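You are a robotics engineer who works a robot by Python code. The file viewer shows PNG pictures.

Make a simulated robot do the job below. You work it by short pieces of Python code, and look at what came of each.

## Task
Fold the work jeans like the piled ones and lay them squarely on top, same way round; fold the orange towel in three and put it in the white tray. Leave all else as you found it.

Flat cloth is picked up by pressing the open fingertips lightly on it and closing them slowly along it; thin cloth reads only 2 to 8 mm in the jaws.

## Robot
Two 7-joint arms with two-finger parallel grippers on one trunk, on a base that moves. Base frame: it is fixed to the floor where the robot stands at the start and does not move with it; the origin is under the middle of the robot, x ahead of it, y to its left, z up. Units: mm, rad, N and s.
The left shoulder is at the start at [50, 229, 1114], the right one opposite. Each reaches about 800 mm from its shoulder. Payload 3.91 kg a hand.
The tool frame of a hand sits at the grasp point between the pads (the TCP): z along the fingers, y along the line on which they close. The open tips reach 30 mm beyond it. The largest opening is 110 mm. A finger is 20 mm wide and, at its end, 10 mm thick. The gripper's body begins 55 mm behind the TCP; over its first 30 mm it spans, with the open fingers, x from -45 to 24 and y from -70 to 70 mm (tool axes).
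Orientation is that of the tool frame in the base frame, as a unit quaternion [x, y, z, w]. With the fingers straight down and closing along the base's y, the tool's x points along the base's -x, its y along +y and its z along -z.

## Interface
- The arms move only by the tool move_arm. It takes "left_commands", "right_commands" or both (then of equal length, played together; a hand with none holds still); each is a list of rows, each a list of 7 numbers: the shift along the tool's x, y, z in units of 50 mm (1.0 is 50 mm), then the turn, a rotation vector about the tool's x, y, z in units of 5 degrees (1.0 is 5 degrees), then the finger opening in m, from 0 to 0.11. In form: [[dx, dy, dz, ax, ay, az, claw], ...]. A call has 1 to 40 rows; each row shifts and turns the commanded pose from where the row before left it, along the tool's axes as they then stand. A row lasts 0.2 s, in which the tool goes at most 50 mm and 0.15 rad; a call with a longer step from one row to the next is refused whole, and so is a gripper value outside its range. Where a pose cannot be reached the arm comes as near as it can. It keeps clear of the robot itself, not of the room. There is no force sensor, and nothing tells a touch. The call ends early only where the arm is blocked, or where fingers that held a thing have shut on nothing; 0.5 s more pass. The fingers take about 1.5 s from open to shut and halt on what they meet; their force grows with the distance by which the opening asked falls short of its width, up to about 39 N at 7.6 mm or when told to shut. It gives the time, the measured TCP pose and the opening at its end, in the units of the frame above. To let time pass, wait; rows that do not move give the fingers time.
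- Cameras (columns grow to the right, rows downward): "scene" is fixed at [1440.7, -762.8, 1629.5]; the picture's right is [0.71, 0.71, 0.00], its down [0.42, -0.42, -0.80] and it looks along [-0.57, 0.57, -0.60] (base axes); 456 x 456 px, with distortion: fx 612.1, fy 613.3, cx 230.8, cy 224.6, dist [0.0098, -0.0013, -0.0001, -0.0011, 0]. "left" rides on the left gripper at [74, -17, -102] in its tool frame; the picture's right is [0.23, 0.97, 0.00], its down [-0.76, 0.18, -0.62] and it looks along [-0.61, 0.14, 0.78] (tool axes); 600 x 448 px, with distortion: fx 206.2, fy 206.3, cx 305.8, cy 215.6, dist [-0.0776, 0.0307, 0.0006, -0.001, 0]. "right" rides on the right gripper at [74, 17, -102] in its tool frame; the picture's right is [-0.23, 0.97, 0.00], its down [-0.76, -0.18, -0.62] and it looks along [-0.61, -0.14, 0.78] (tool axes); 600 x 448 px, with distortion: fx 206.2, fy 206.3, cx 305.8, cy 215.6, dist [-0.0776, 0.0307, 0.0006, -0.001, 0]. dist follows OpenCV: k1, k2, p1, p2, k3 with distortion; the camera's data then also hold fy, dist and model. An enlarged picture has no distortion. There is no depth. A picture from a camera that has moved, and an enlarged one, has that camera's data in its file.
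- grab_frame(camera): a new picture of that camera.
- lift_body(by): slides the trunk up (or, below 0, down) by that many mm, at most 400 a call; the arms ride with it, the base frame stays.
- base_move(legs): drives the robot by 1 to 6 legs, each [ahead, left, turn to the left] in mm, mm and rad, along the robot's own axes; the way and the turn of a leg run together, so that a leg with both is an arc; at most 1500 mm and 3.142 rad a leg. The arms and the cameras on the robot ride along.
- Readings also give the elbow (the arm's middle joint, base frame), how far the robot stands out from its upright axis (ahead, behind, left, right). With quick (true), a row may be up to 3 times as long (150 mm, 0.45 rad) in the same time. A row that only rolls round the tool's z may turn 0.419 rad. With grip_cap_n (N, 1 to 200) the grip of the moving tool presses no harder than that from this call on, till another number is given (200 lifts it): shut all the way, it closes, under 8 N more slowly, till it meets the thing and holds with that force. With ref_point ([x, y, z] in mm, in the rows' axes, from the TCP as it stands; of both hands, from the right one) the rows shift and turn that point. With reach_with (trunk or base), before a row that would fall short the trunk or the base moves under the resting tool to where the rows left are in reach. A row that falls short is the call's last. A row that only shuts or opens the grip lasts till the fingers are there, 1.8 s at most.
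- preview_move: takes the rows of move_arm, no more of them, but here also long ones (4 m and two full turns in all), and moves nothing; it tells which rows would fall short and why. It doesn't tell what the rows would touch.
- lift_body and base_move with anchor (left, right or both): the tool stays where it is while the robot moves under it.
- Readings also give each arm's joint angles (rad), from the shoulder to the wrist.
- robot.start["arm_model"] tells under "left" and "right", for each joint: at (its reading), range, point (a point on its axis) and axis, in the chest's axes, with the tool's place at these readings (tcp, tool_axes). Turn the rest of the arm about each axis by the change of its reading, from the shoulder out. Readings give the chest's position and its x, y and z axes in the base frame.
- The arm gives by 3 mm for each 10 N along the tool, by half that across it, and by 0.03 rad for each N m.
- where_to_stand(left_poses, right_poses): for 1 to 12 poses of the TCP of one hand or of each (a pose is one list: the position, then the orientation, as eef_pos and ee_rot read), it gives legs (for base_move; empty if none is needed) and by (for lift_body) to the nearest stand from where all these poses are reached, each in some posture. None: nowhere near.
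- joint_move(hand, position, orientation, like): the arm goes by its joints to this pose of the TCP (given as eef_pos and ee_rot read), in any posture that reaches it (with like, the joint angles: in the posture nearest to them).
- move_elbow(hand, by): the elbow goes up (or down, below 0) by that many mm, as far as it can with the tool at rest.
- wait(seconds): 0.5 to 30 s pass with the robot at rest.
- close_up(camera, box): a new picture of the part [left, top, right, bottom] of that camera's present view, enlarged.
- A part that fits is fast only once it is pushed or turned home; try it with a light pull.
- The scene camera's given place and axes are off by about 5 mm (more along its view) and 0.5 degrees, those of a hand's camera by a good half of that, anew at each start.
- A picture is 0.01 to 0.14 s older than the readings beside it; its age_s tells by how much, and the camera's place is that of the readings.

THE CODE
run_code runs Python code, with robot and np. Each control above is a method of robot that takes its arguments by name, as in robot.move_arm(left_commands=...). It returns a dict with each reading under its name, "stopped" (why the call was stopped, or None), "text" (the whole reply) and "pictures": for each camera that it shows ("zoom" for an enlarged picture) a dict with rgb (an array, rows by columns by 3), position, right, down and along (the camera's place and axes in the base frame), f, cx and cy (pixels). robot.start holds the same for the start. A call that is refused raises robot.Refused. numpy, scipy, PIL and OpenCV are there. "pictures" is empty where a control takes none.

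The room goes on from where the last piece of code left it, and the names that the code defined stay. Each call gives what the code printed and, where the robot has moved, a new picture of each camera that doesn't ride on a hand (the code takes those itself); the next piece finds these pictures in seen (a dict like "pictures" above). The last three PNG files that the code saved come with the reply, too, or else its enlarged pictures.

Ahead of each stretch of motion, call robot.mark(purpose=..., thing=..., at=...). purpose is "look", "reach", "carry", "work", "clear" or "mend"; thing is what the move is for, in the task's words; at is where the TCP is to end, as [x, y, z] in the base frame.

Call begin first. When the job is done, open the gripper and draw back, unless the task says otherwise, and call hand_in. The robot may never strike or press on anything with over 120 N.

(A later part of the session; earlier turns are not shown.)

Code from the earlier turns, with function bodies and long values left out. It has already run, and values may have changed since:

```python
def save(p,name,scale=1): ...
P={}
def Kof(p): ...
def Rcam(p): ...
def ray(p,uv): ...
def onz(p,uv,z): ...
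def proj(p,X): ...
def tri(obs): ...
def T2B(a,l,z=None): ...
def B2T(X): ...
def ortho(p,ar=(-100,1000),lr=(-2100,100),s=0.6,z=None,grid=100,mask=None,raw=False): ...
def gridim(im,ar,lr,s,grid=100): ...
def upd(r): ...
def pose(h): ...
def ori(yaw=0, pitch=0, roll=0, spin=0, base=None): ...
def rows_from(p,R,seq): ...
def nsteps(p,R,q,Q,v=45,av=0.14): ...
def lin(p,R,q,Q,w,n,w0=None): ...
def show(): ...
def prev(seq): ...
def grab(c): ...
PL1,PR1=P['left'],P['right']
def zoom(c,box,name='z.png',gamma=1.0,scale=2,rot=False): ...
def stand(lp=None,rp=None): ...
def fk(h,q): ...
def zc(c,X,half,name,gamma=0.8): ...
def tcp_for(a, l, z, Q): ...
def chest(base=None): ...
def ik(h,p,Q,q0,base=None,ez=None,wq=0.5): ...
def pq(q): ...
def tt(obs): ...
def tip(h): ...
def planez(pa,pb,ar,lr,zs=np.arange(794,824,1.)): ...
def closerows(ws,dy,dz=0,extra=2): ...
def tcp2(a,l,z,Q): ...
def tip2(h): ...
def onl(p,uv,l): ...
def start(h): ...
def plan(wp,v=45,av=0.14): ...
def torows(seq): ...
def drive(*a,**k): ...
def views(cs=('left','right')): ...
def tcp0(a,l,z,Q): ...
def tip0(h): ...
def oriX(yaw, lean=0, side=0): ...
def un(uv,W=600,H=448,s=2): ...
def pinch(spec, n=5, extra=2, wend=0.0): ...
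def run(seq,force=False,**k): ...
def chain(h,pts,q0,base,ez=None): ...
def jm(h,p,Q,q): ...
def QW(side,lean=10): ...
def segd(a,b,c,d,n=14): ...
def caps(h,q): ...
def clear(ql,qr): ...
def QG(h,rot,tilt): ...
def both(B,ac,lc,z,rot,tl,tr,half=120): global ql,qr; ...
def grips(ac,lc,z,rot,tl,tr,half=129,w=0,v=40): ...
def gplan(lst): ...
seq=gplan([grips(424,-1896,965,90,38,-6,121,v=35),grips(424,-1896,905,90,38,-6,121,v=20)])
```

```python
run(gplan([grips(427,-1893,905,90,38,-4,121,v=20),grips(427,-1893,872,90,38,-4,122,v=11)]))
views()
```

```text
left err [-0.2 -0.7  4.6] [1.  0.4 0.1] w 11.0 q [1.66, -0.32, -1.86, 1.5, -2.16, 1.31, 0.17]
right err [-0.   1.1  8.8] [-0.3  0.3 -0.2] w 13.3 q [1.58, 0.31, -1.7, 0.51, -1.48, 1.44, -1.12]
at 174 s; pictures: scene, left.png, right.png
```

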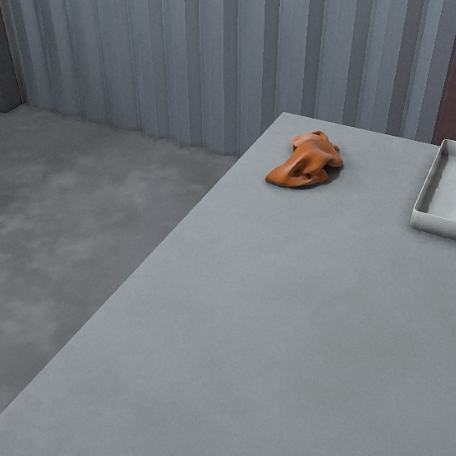

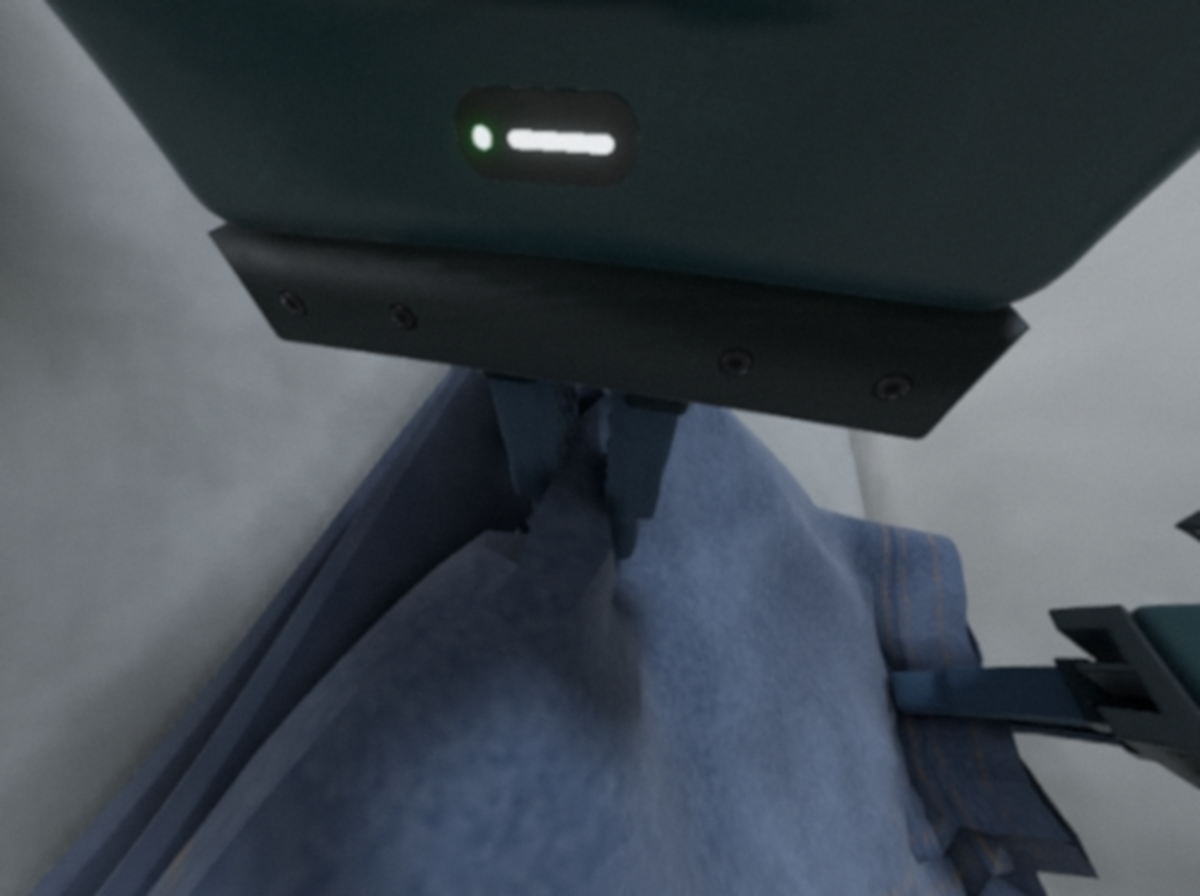

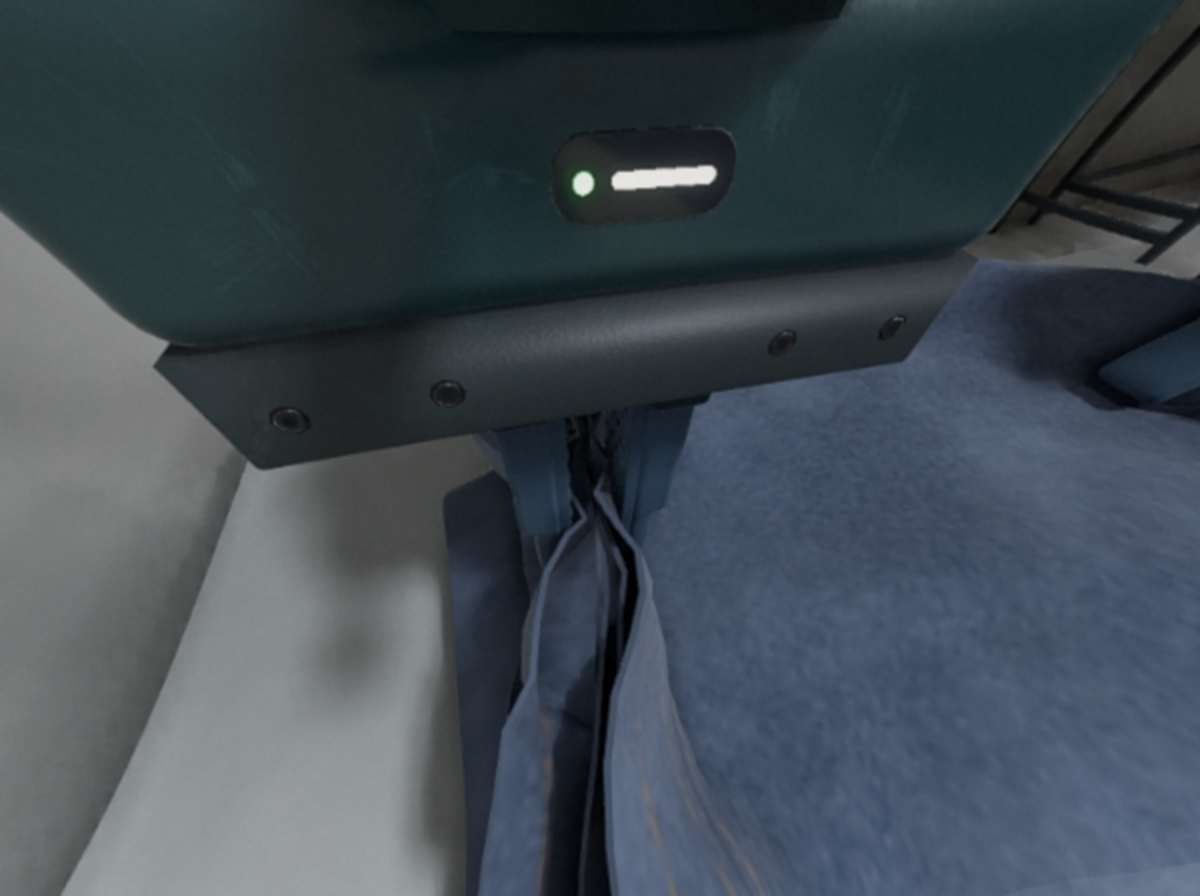

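```python
robot.mark(purpose='clear',thing='folded work jeans on the pile',at=tcp0(560,-1893,1000,QG('right',90,-25)).tolist())
seq={'left':[],'right':[]}
ws=(20,28,36,45,54,63,72,80)
for i,w in enumerate(ws):
    t=min(38,np.degrees(np.arcsin(min(1,19/w))));t=max(t,38-3.2*(i+1));tr=np.radians(t)
    zi=max(882.,863+w*np.sin(tr))
    Q=QG('left',90,t);seq['left'].append((tcp0(310-w/2*np.cos(tr),-1893,zi-w/2*np.sin(tr),Q),Q,w/1000))
    t=-4-2*(i+1);tr=np.radians(t)
    Q=QG('right',90,t);seq['right'].append((tcp0(543+w/2*np.cos(tr),-1893,881-w/2*np.sin(tr),Q),Q,w/1000))
run(seq)
views()
```

```text
left err [-0.1 -0.3  1.3] [ 0.1 -0.   0.2] w 80.3 q [1.61, -0.32, -1.7, 1.31, -1.75, 1.41, -0.17]
right err [-0.4  0.1  1.1] [ 0.1 -0.1  0.1] w 80.6 q [1.62, 0.46, -1.76, 0.85, -1.65, 1.21, -0.89]
at 176 s; pictures: scene, left.png, right.png
```

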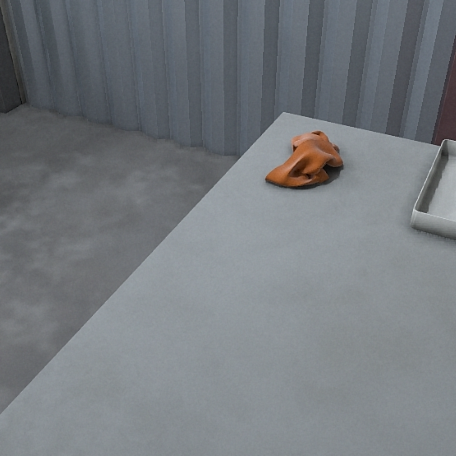

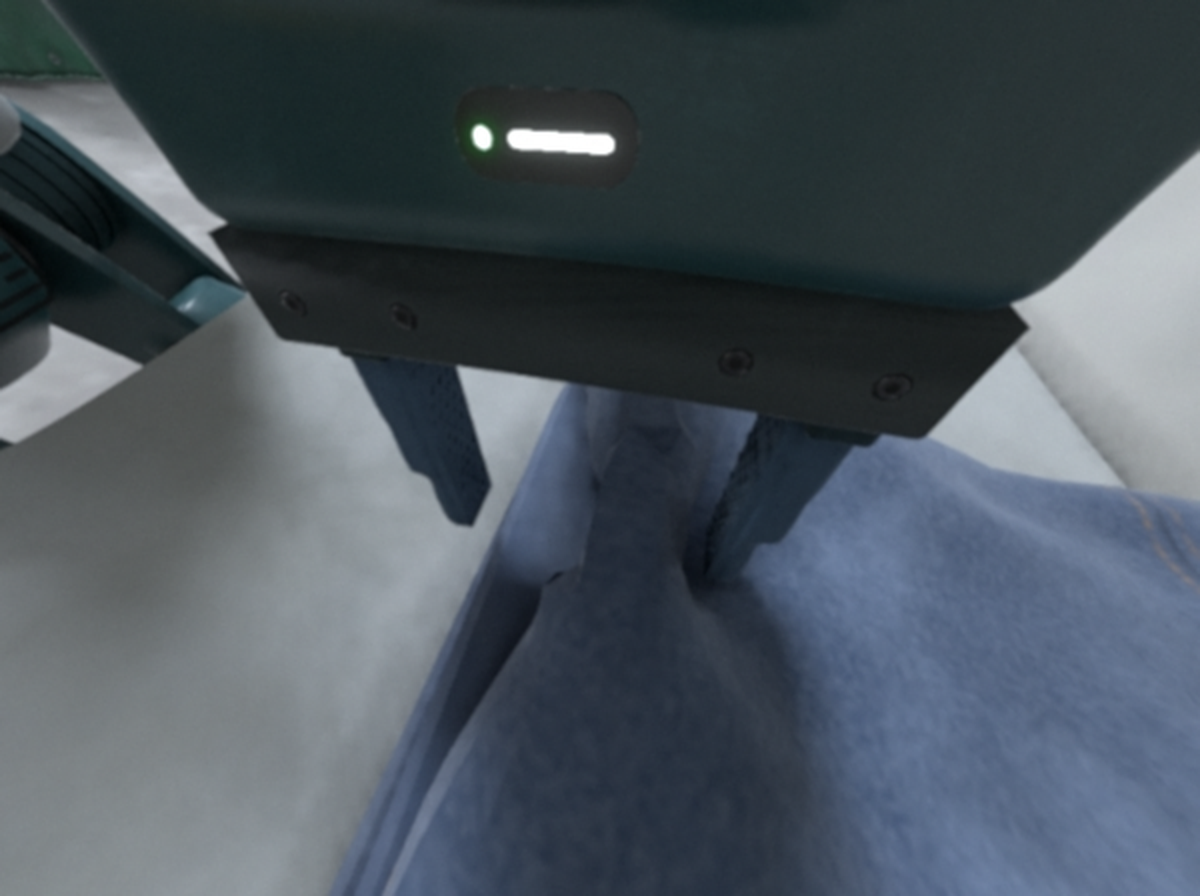

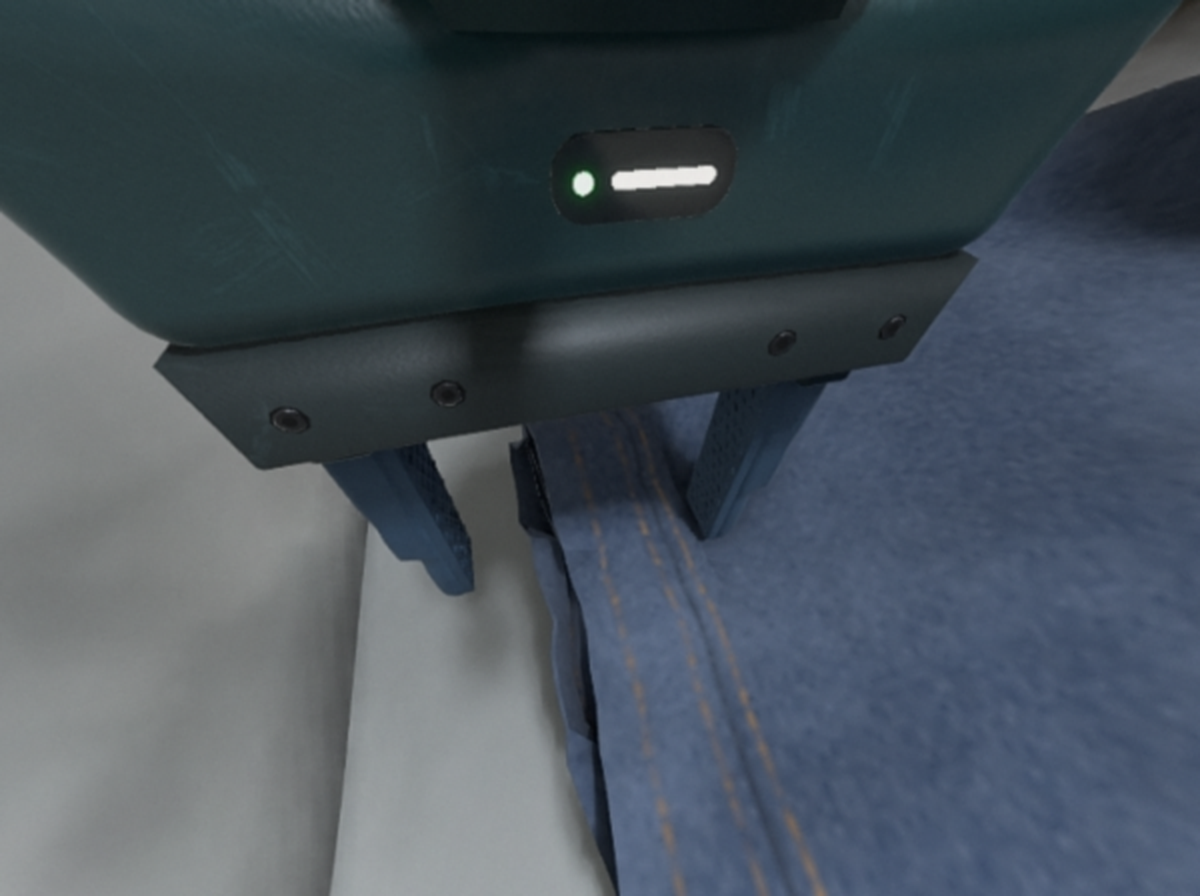

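```python
Ql1=QG('left',90,16);Ql2=QG('left',80,22);Qr1=QG('right',90,-20);Qr2=QG('right',90,-28)
run(plan({'left':[(tcp0(265,-1890,935,Ql1),Ql1,0.08,25),(tcp0(150,-1600,1040,Ql2),Ql2,0.08)],'right':[(tcp0(572,-1893,955,Qr1),Qr1,0.08,25),(tcp0(470,-1850,1085,Qr2),Qr2,0.08)]}))
views(['right'])
PRf=P['right']
ZRf=zoom('right',[100,0,500,298],'z1.png',0.8,rot=True)
ortho(PRf,ar=(180,680),lr=(-2100,-1680),s=2,z=875,grid=50).save('o1.png')
```

```text
left err [-0.2 -0.   0.7] [-0.1  0.2 -0.1] w 80.3 q [1.84, 0.83, -1.31, 2.36, -1.46, 1.6, -0.44]
right err [-0.6  0.1  0.3] [-0.1  0.1  0.1] w 80.6 q [2.02, 0.61, -1.71, 1.48, -1.66, 1.5, -0.47]
at 179 s; pictures: scene, right.png, z1.png, o1.png
```

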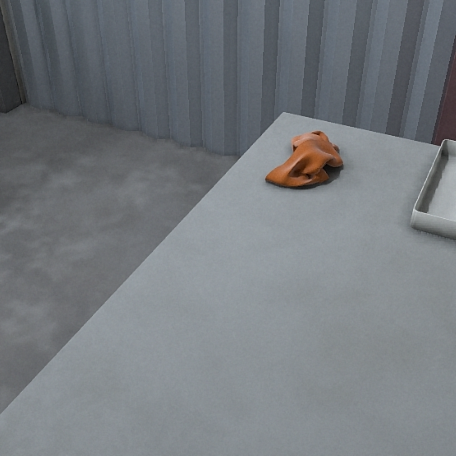

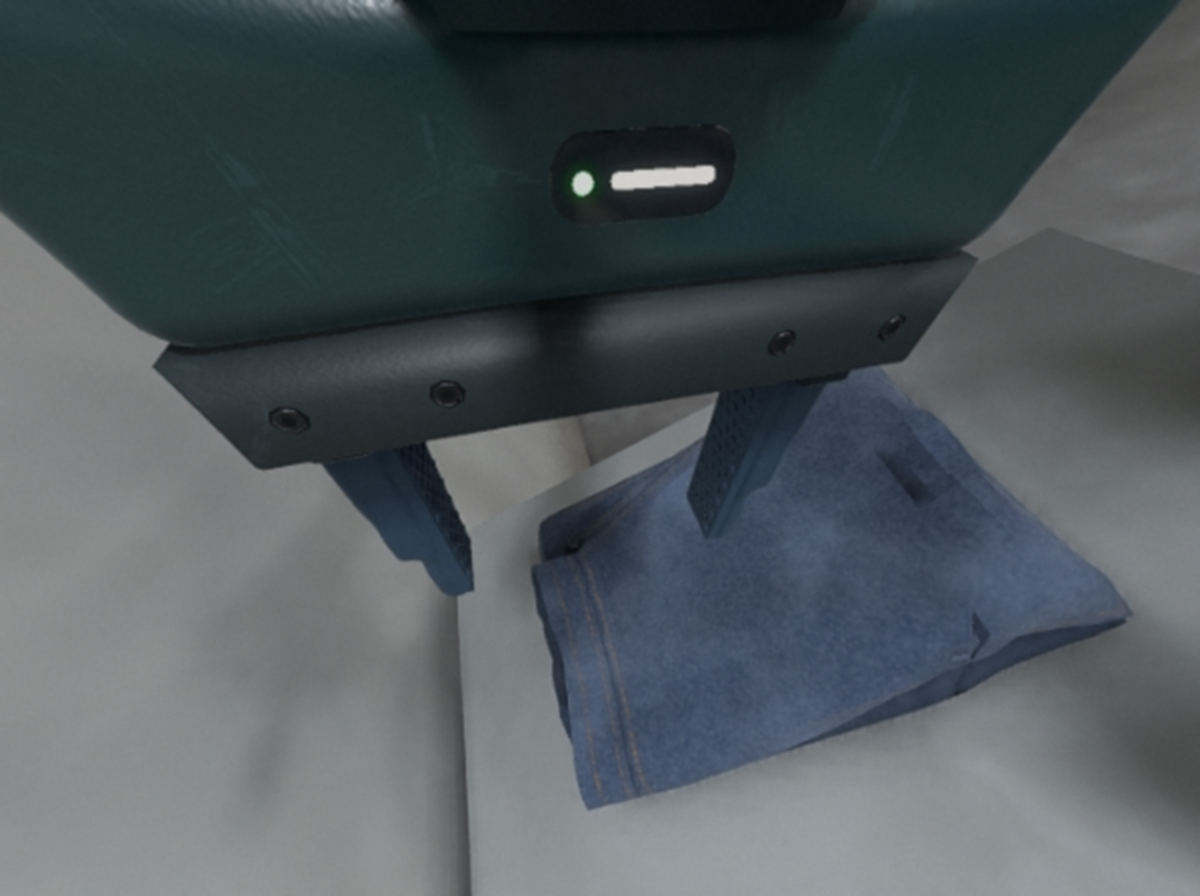

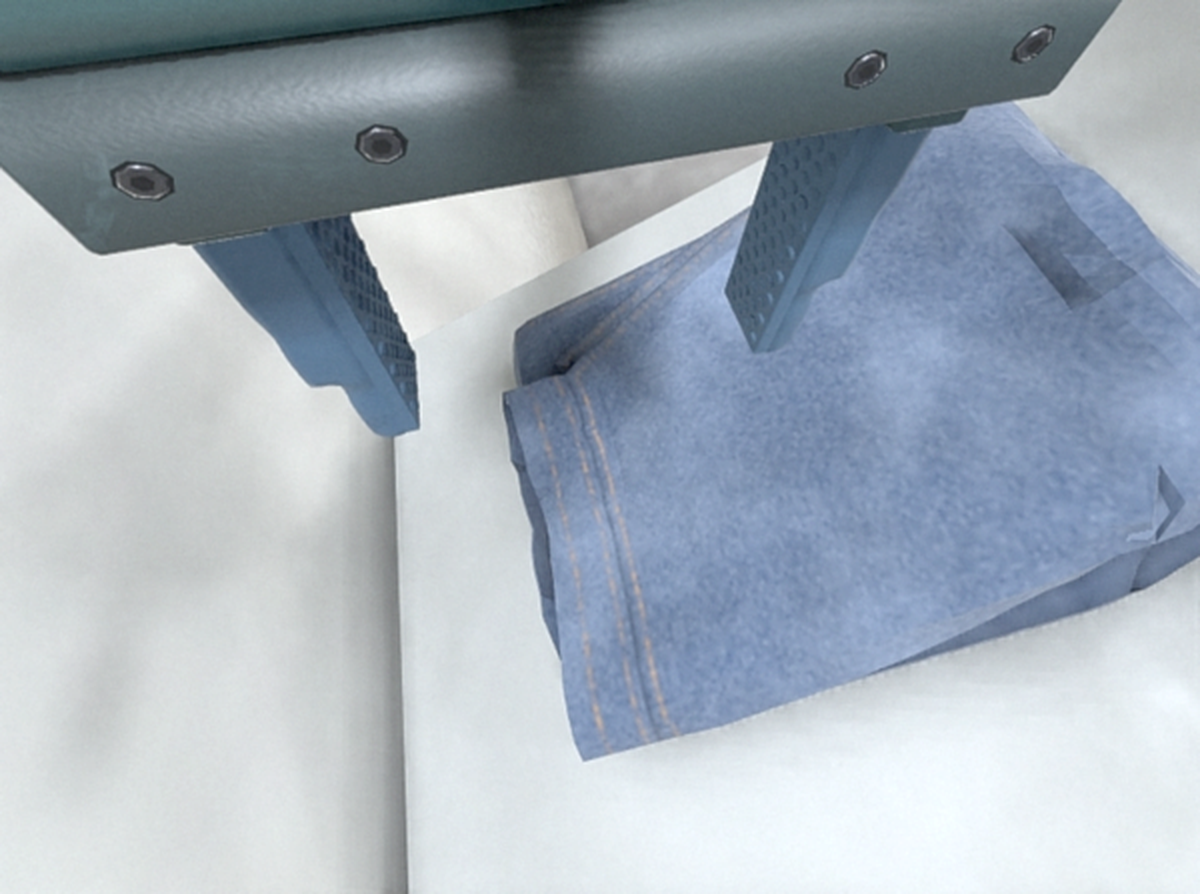

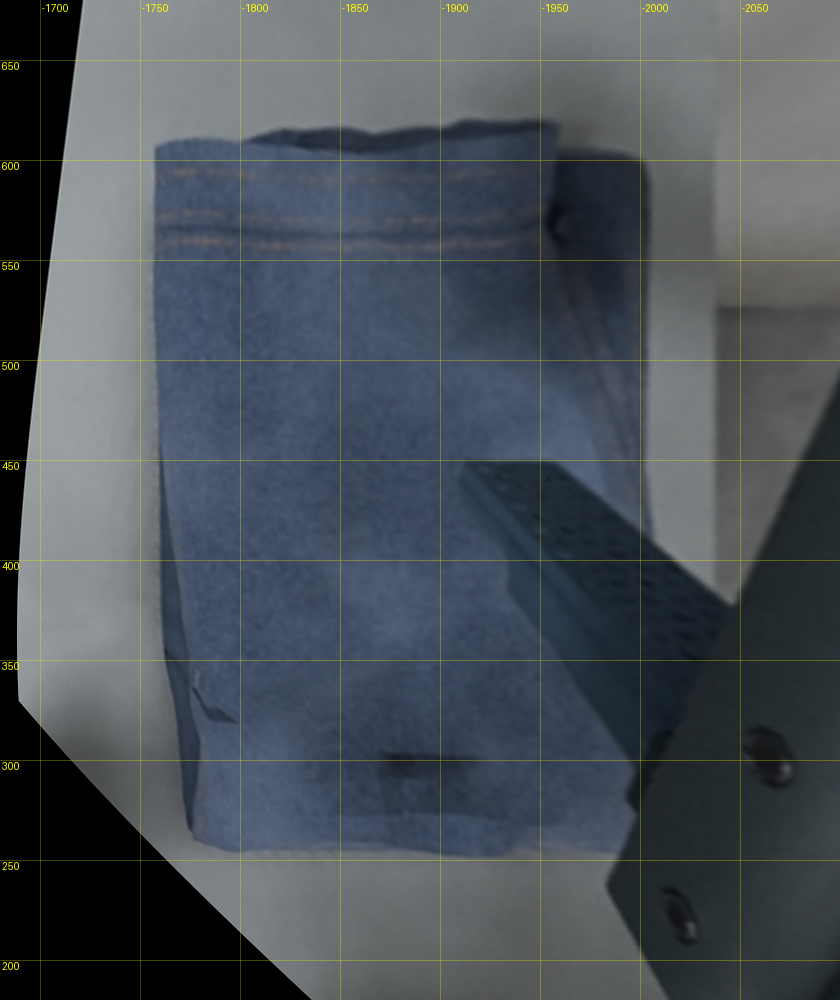

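```python
zoom('right',[20,120,200,270],'z1.png',0.7,rot=True)
ZS0=zoom('scene',[258,112,352,206],'z2.png',0.7,scale=2.6)
ortho(PL1,ar=(0,350),lr=(-450,0),s=2.6,z=820,grid=50).save('o1.png')
```

```text
at 179 s; pictures: z1.png, z2.png, o1.png
```

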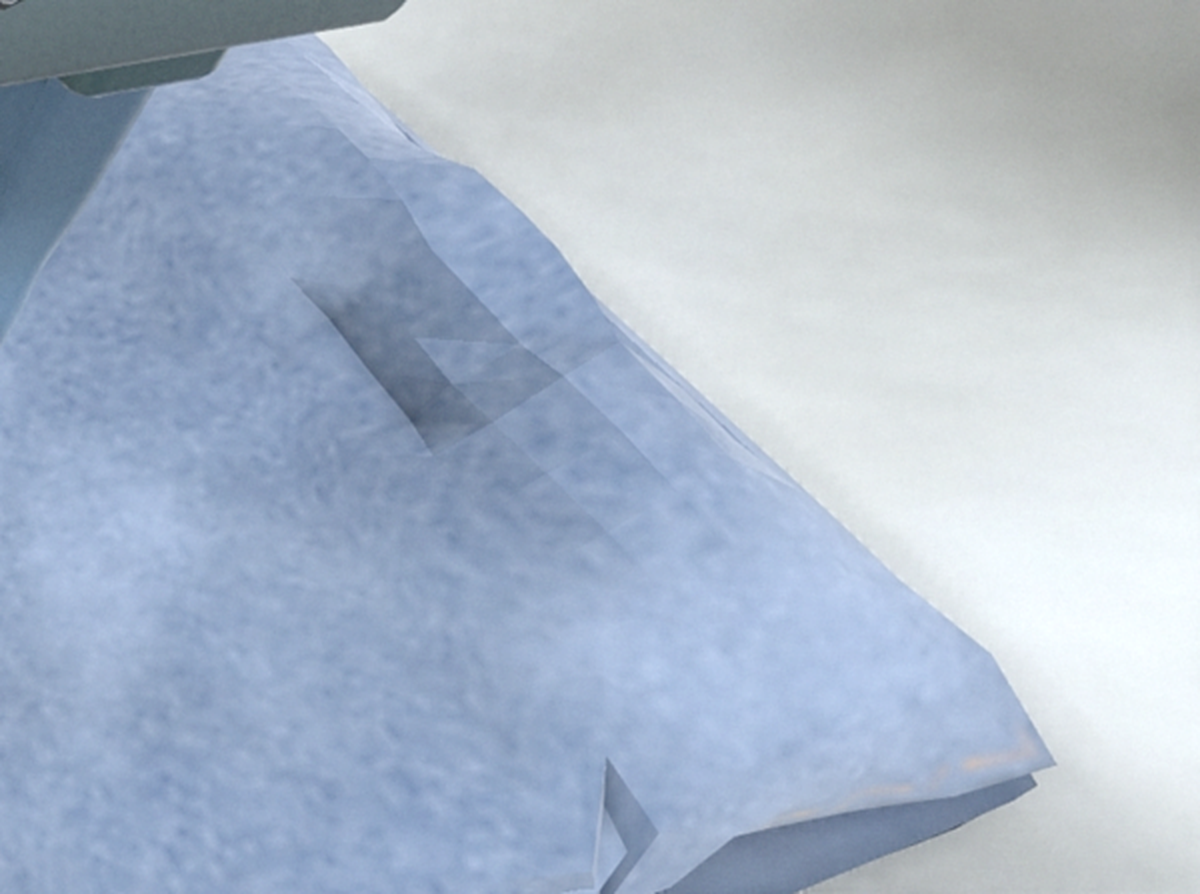

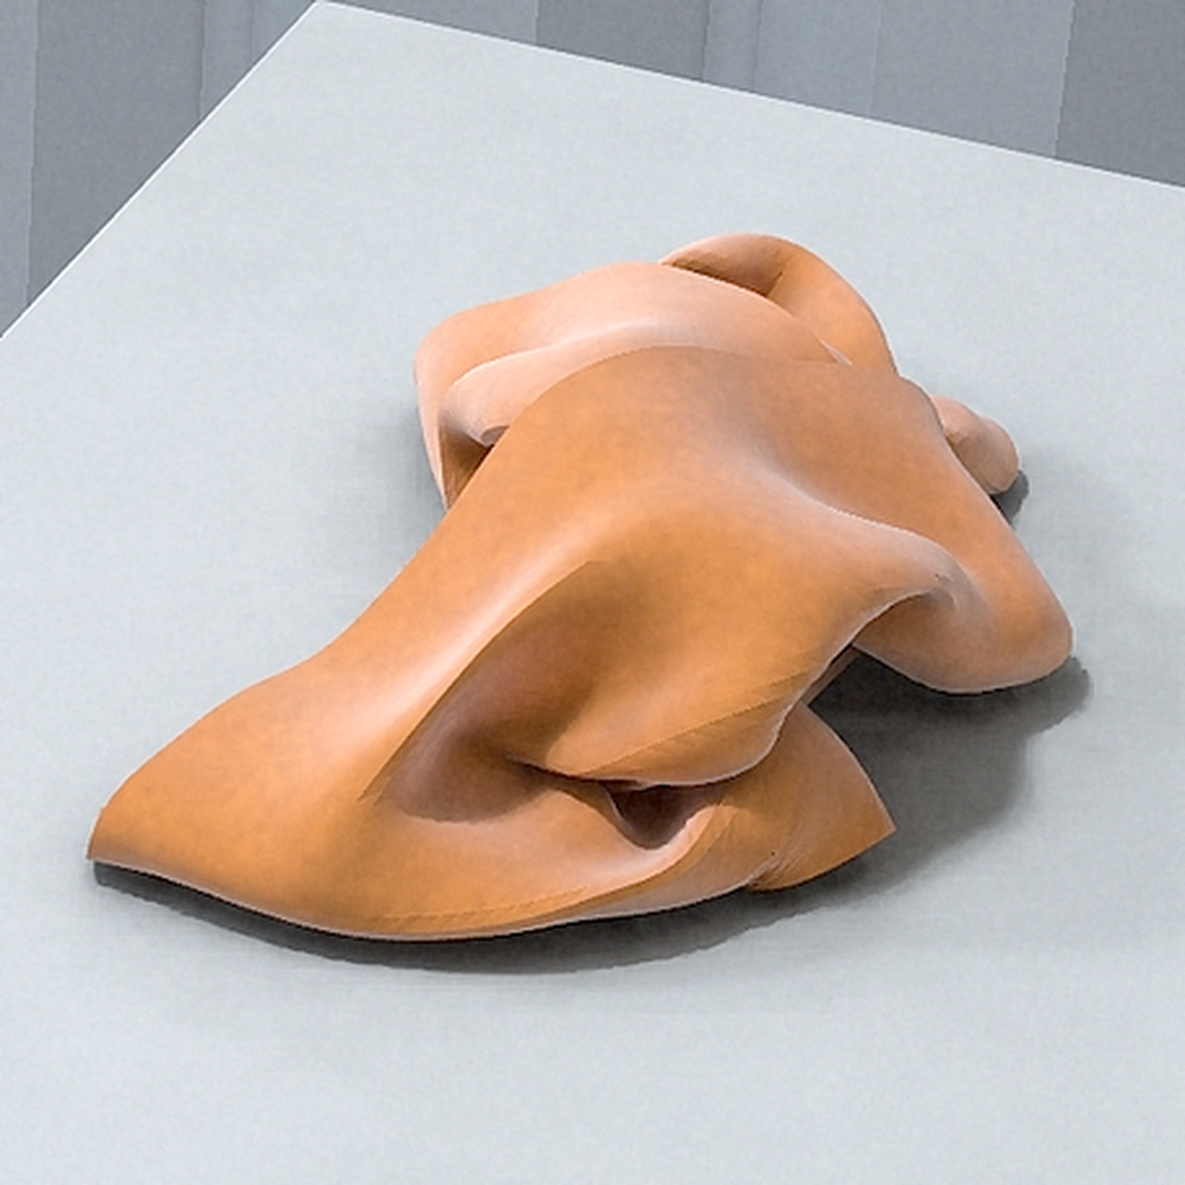

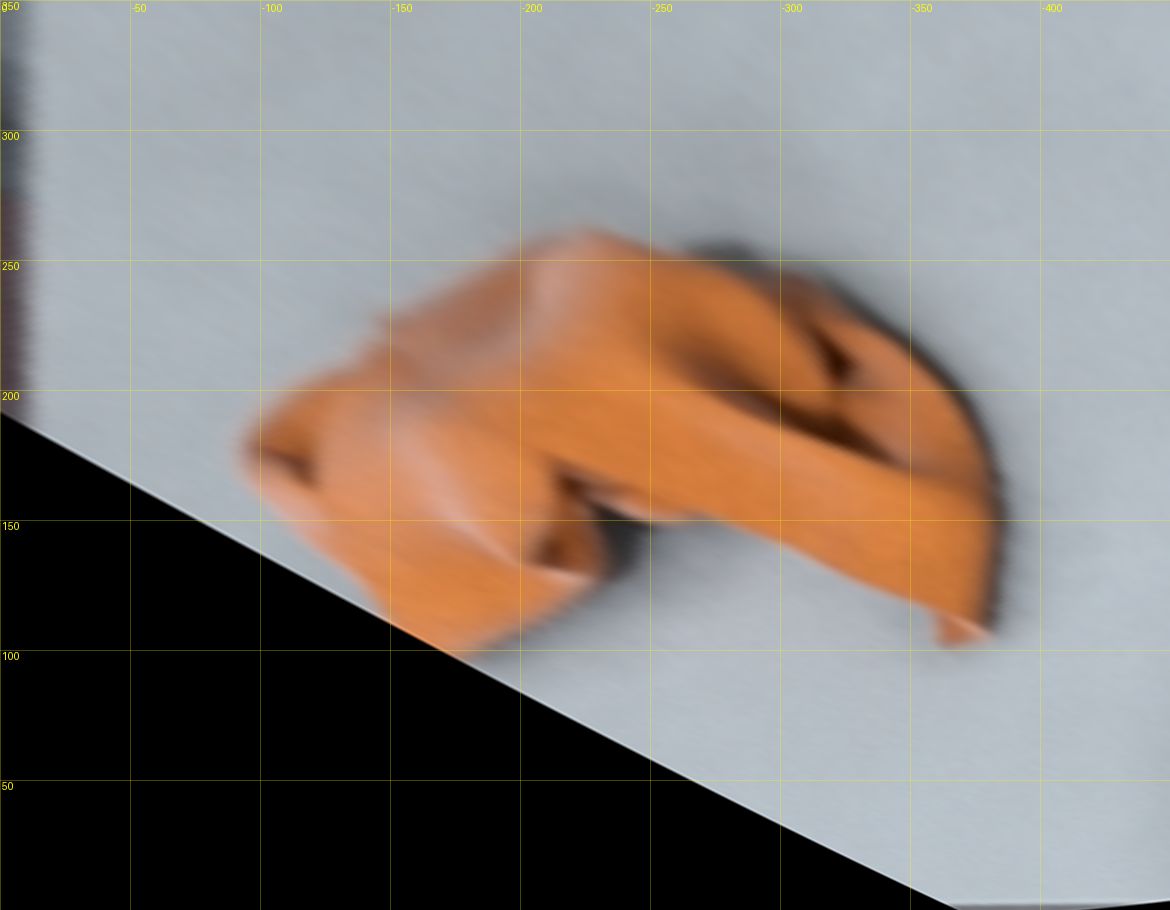

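```python
import inspect
show()
```

```text
left T [  138.8 -1598.1  1068.5] w 80.3 zaxis [0.37, -0.07, -0.93] q [1.843, 0.829, -1.306, 2.356, -1.456, 1.597, -0.436] elbow [  -13.7 -1303.5  1180.2]
right T [  455.3 -1849.9  1111.8] w 80.6 zaxis [0.47, 0.0, -0.88] q [2.018, 0.613, -1.712, 1.475, -1.656, 1.499, -0.475] elbow [  218.2 -2106.3  1226.9]
base T [ -159.6 -1799.4  1114.9] head 14.4 out [640.0, 300.0, 510.0, 460.0] t 179.1 stopped None
at 179 s; pictures: none, as the robot has not moved
```

```python
P['scene']=grab('scene');save(P['scene'],'scene.png',2)
Z=zoom('scene',[258,112,352,206],'z.png',0.8,2)
ortho(Z,(0,400),(-500,0),2,z=805,grid=50).save('o.png')
```

```text
at 179 s; pictures: scene.png, z.png, o.png
```

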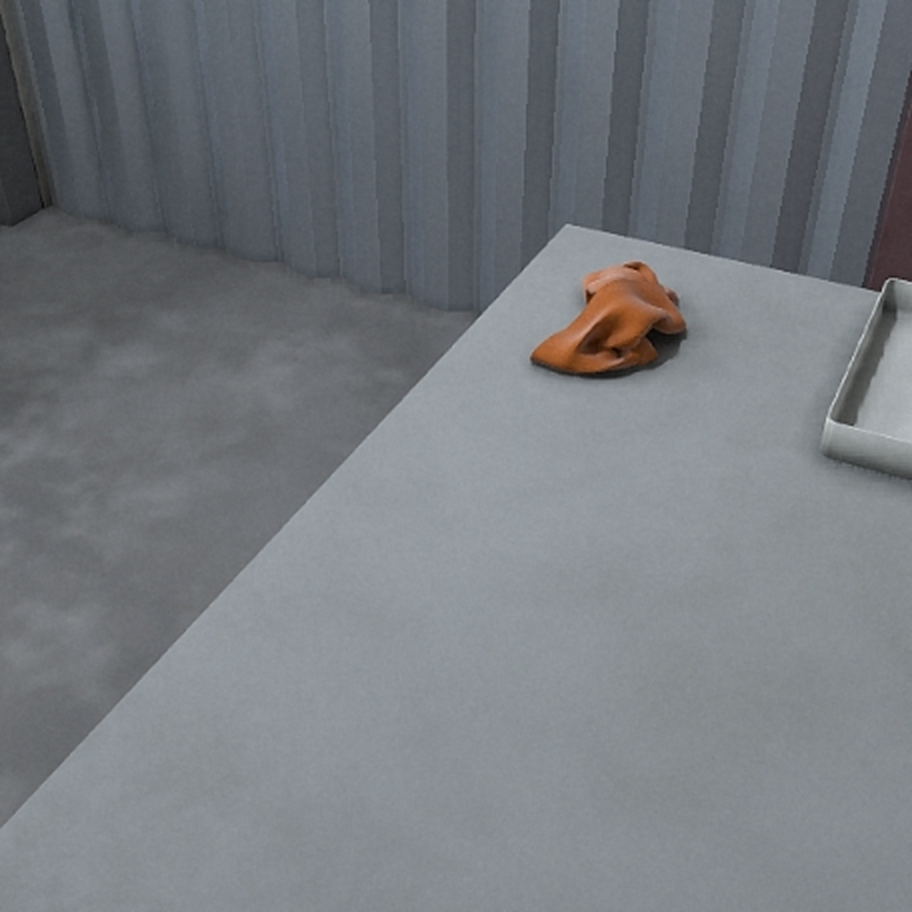

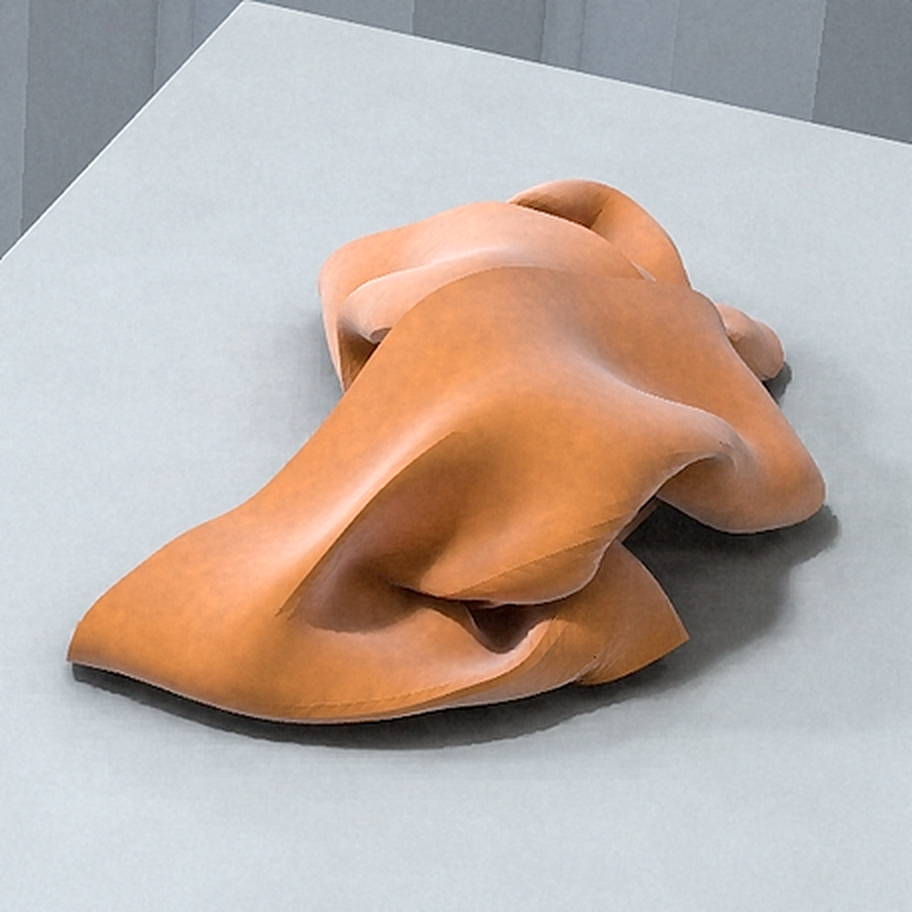

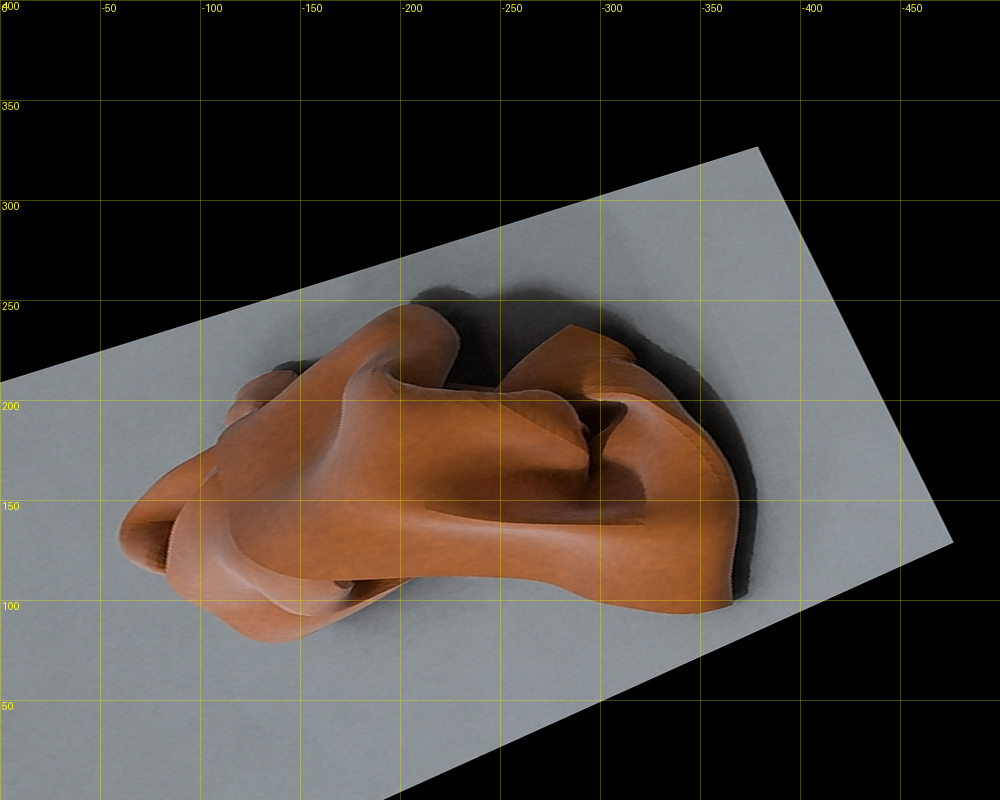

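```python
robot.mark(purpose='reach',thing='orange towel',at=T2B(100,-365,830).tolist())
drive(-260,-480,0);show()
views()
```

```text
left T [  59.  -345.2 1068.1] w 80.3 zaxis [0.34, -0.15, -0.93] q [1.843, 0.826, -1.307, 2.354, -1.456, 1.599, -0.435] elbow [ -24.2  -24.6 1179.9]
right T [ 312.5 -660.2 1111.5] w 80.6 zaxis [0.46, -0.1, -0.88] q [2.016, 0.613, -1.712, 1.473, -1.656, 1.499, -0.476] elbow [  25.2 -858.3 1227.1]
base T [-275.3 -475.8 1115.1] head 1.5 out [640.0, 300.0, 510.0, 460.0] t 190.8 stopped None
at 191 s; pictures: scene, left.png, right.png
```

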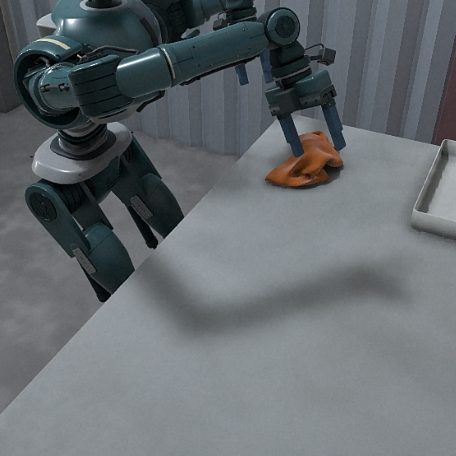

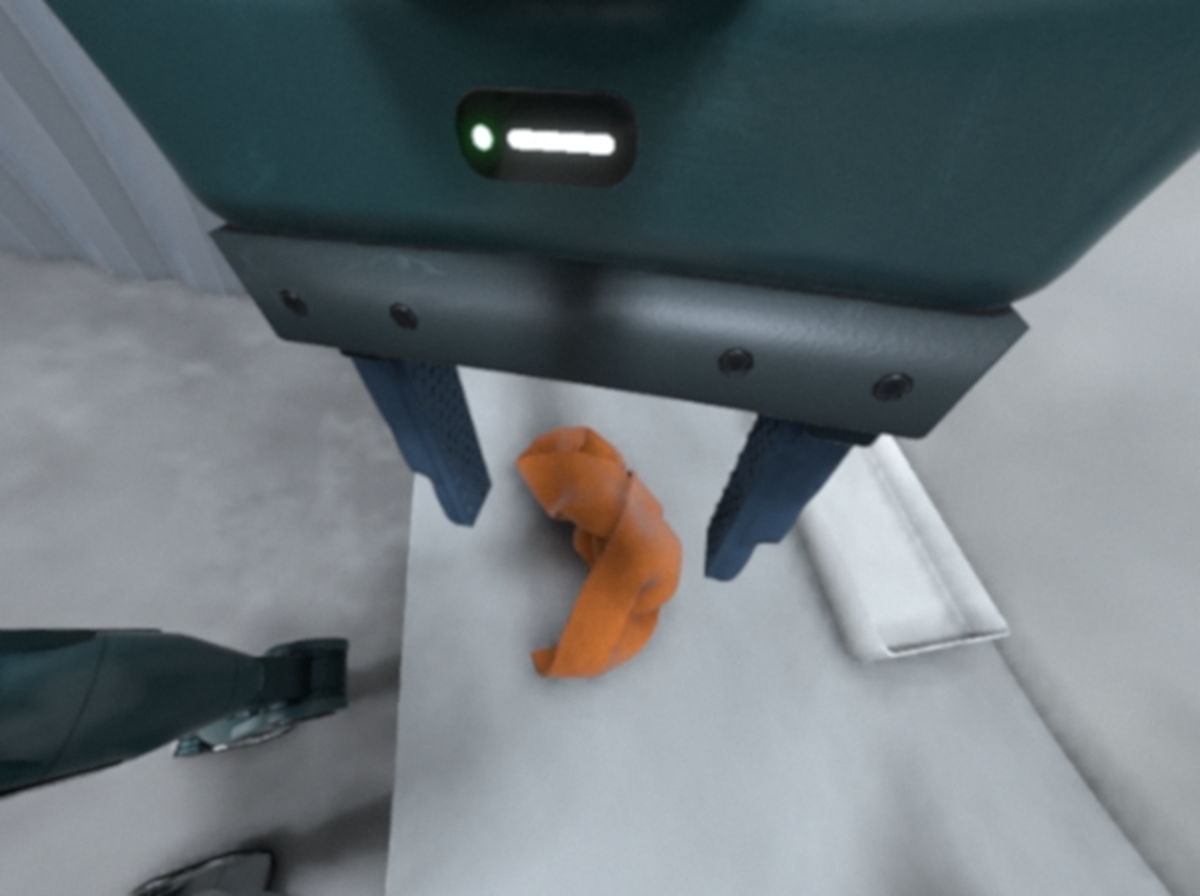

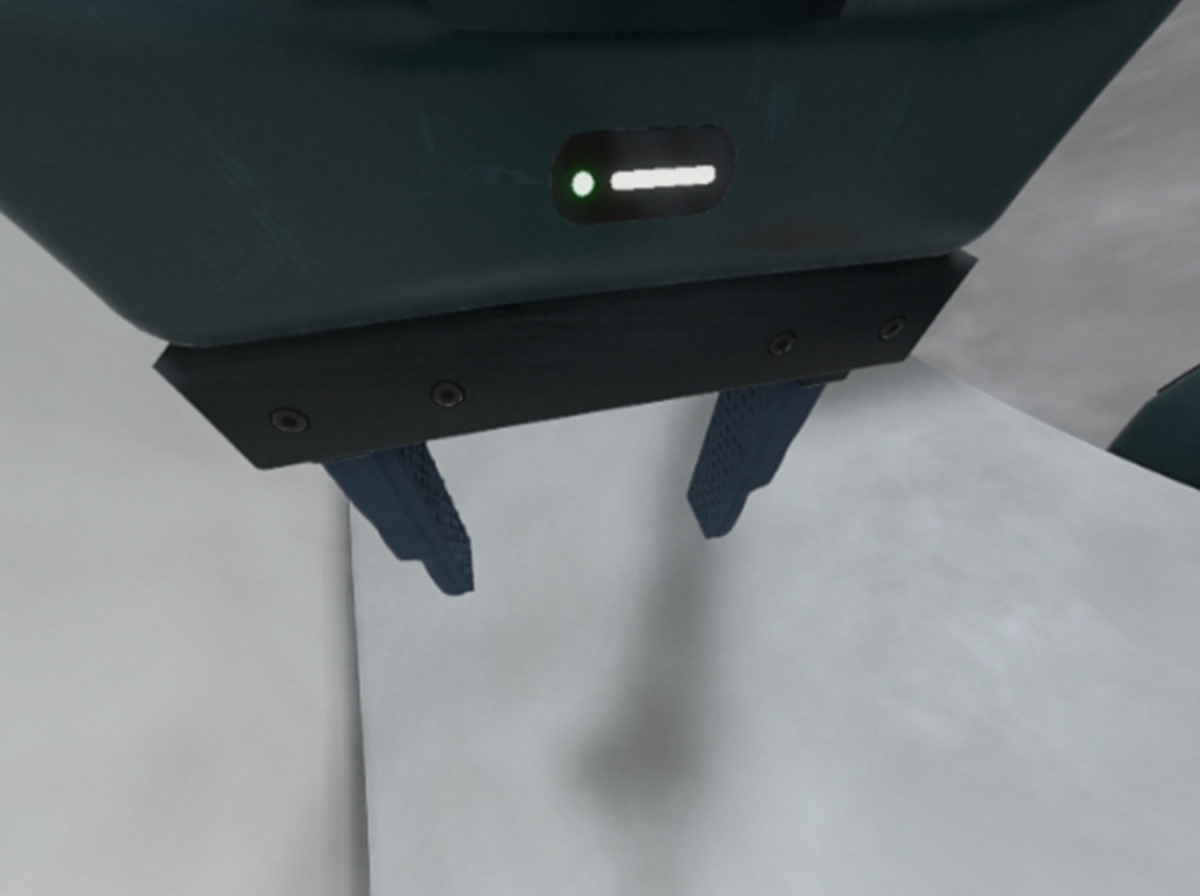

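```python
ZL=zoom('left',[230,95,370,245],'z.png',0.8,2,rot=True)
ortho(ZL,(0,400),(-500,0),2,z=805,grid=50).save('o.png')
ortho(P['left'],(-50,850),(-700,100),1,z=800,grid=50).save('o2.png')
print(B2T(ZL['position']))
```

```text
[  11.7 -405.  1170.3]
at 191 s; pictures: z.png, o.png, o2.png
```

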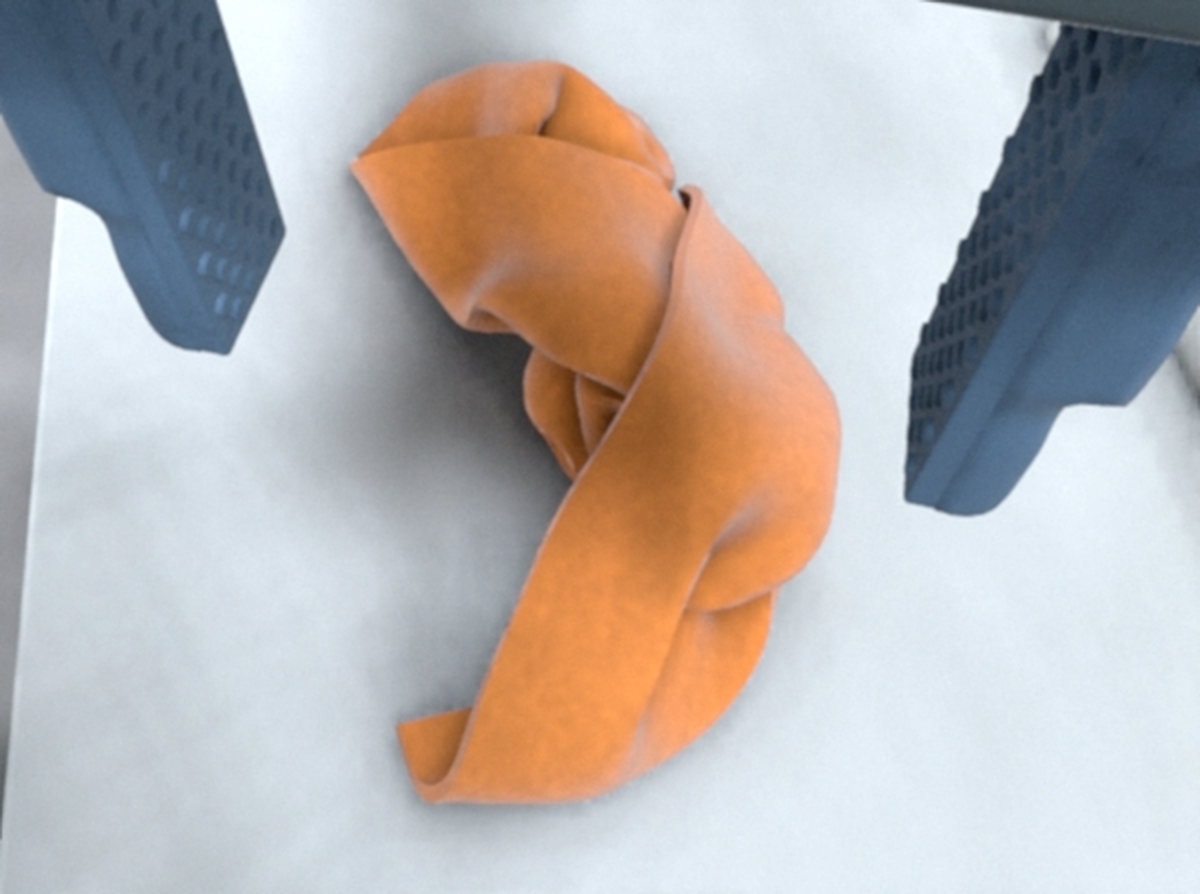

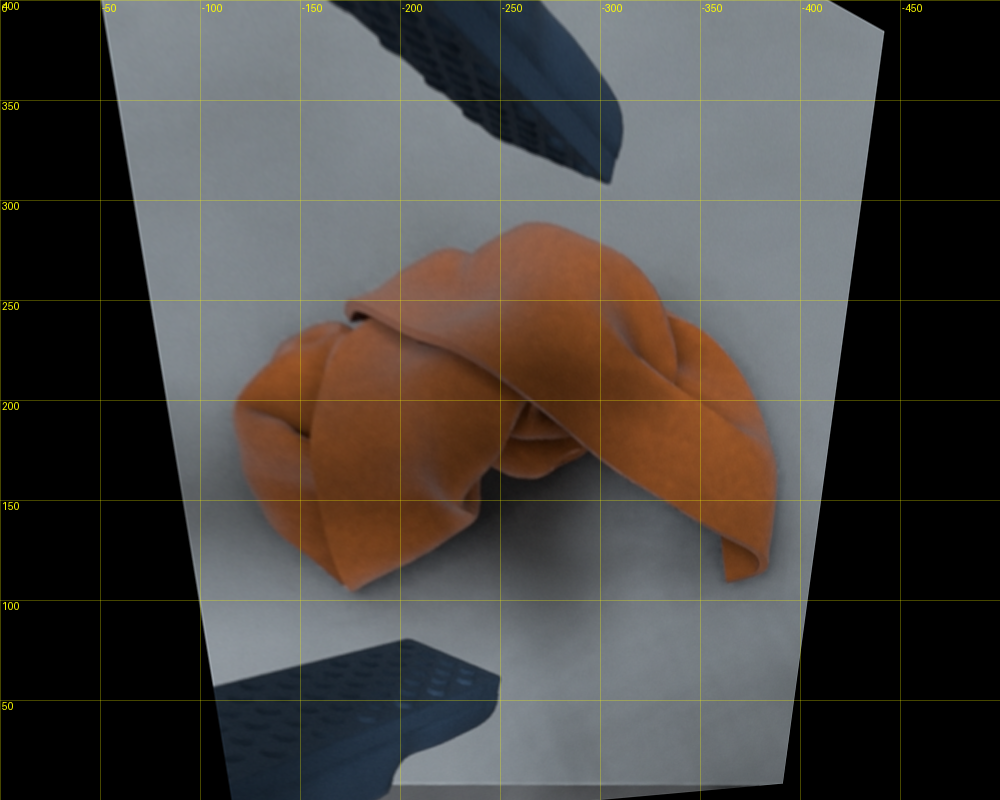

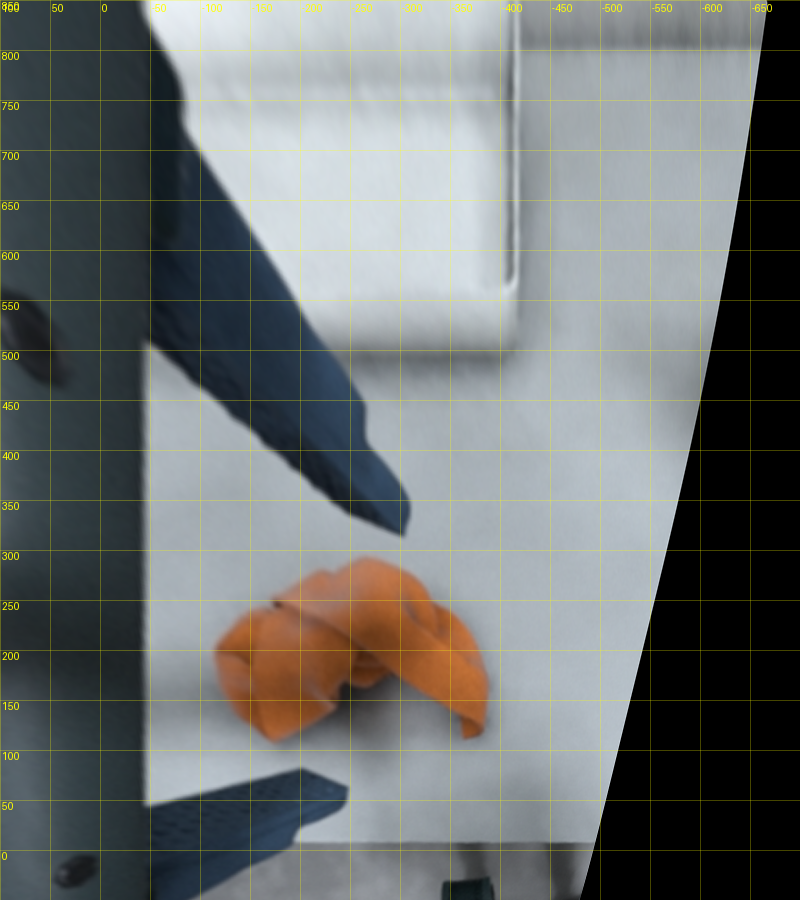

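```python
Z2=zoom('scene',[262,148,338,200],'z.png',0.7,2.4)
ZL2=zoom('left',[290,100,360,160],'z2.png',0.8,2,rot=True)
print(Z2['rgb'].shape,ZL2['rgb'].shape,ZL['rgb'].shape,Z['rgb'].shape)
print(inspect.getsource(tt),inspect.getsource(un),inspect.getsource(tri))
```

```text
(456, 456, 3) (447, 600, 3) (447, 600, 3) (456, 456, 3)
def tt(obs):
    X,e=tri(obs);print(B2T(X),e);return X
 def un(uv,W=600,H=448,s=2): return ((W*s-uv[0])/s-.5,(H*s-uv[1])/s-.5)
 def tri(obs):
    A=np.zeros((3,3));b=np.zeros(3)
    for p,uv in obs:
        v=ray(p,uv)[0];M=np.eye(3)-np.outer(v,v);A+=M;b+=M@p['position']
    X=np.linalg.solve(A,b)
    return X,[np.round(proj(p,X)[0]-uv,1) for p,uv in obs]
at 191 s; pictures: z.png, z2.png
```

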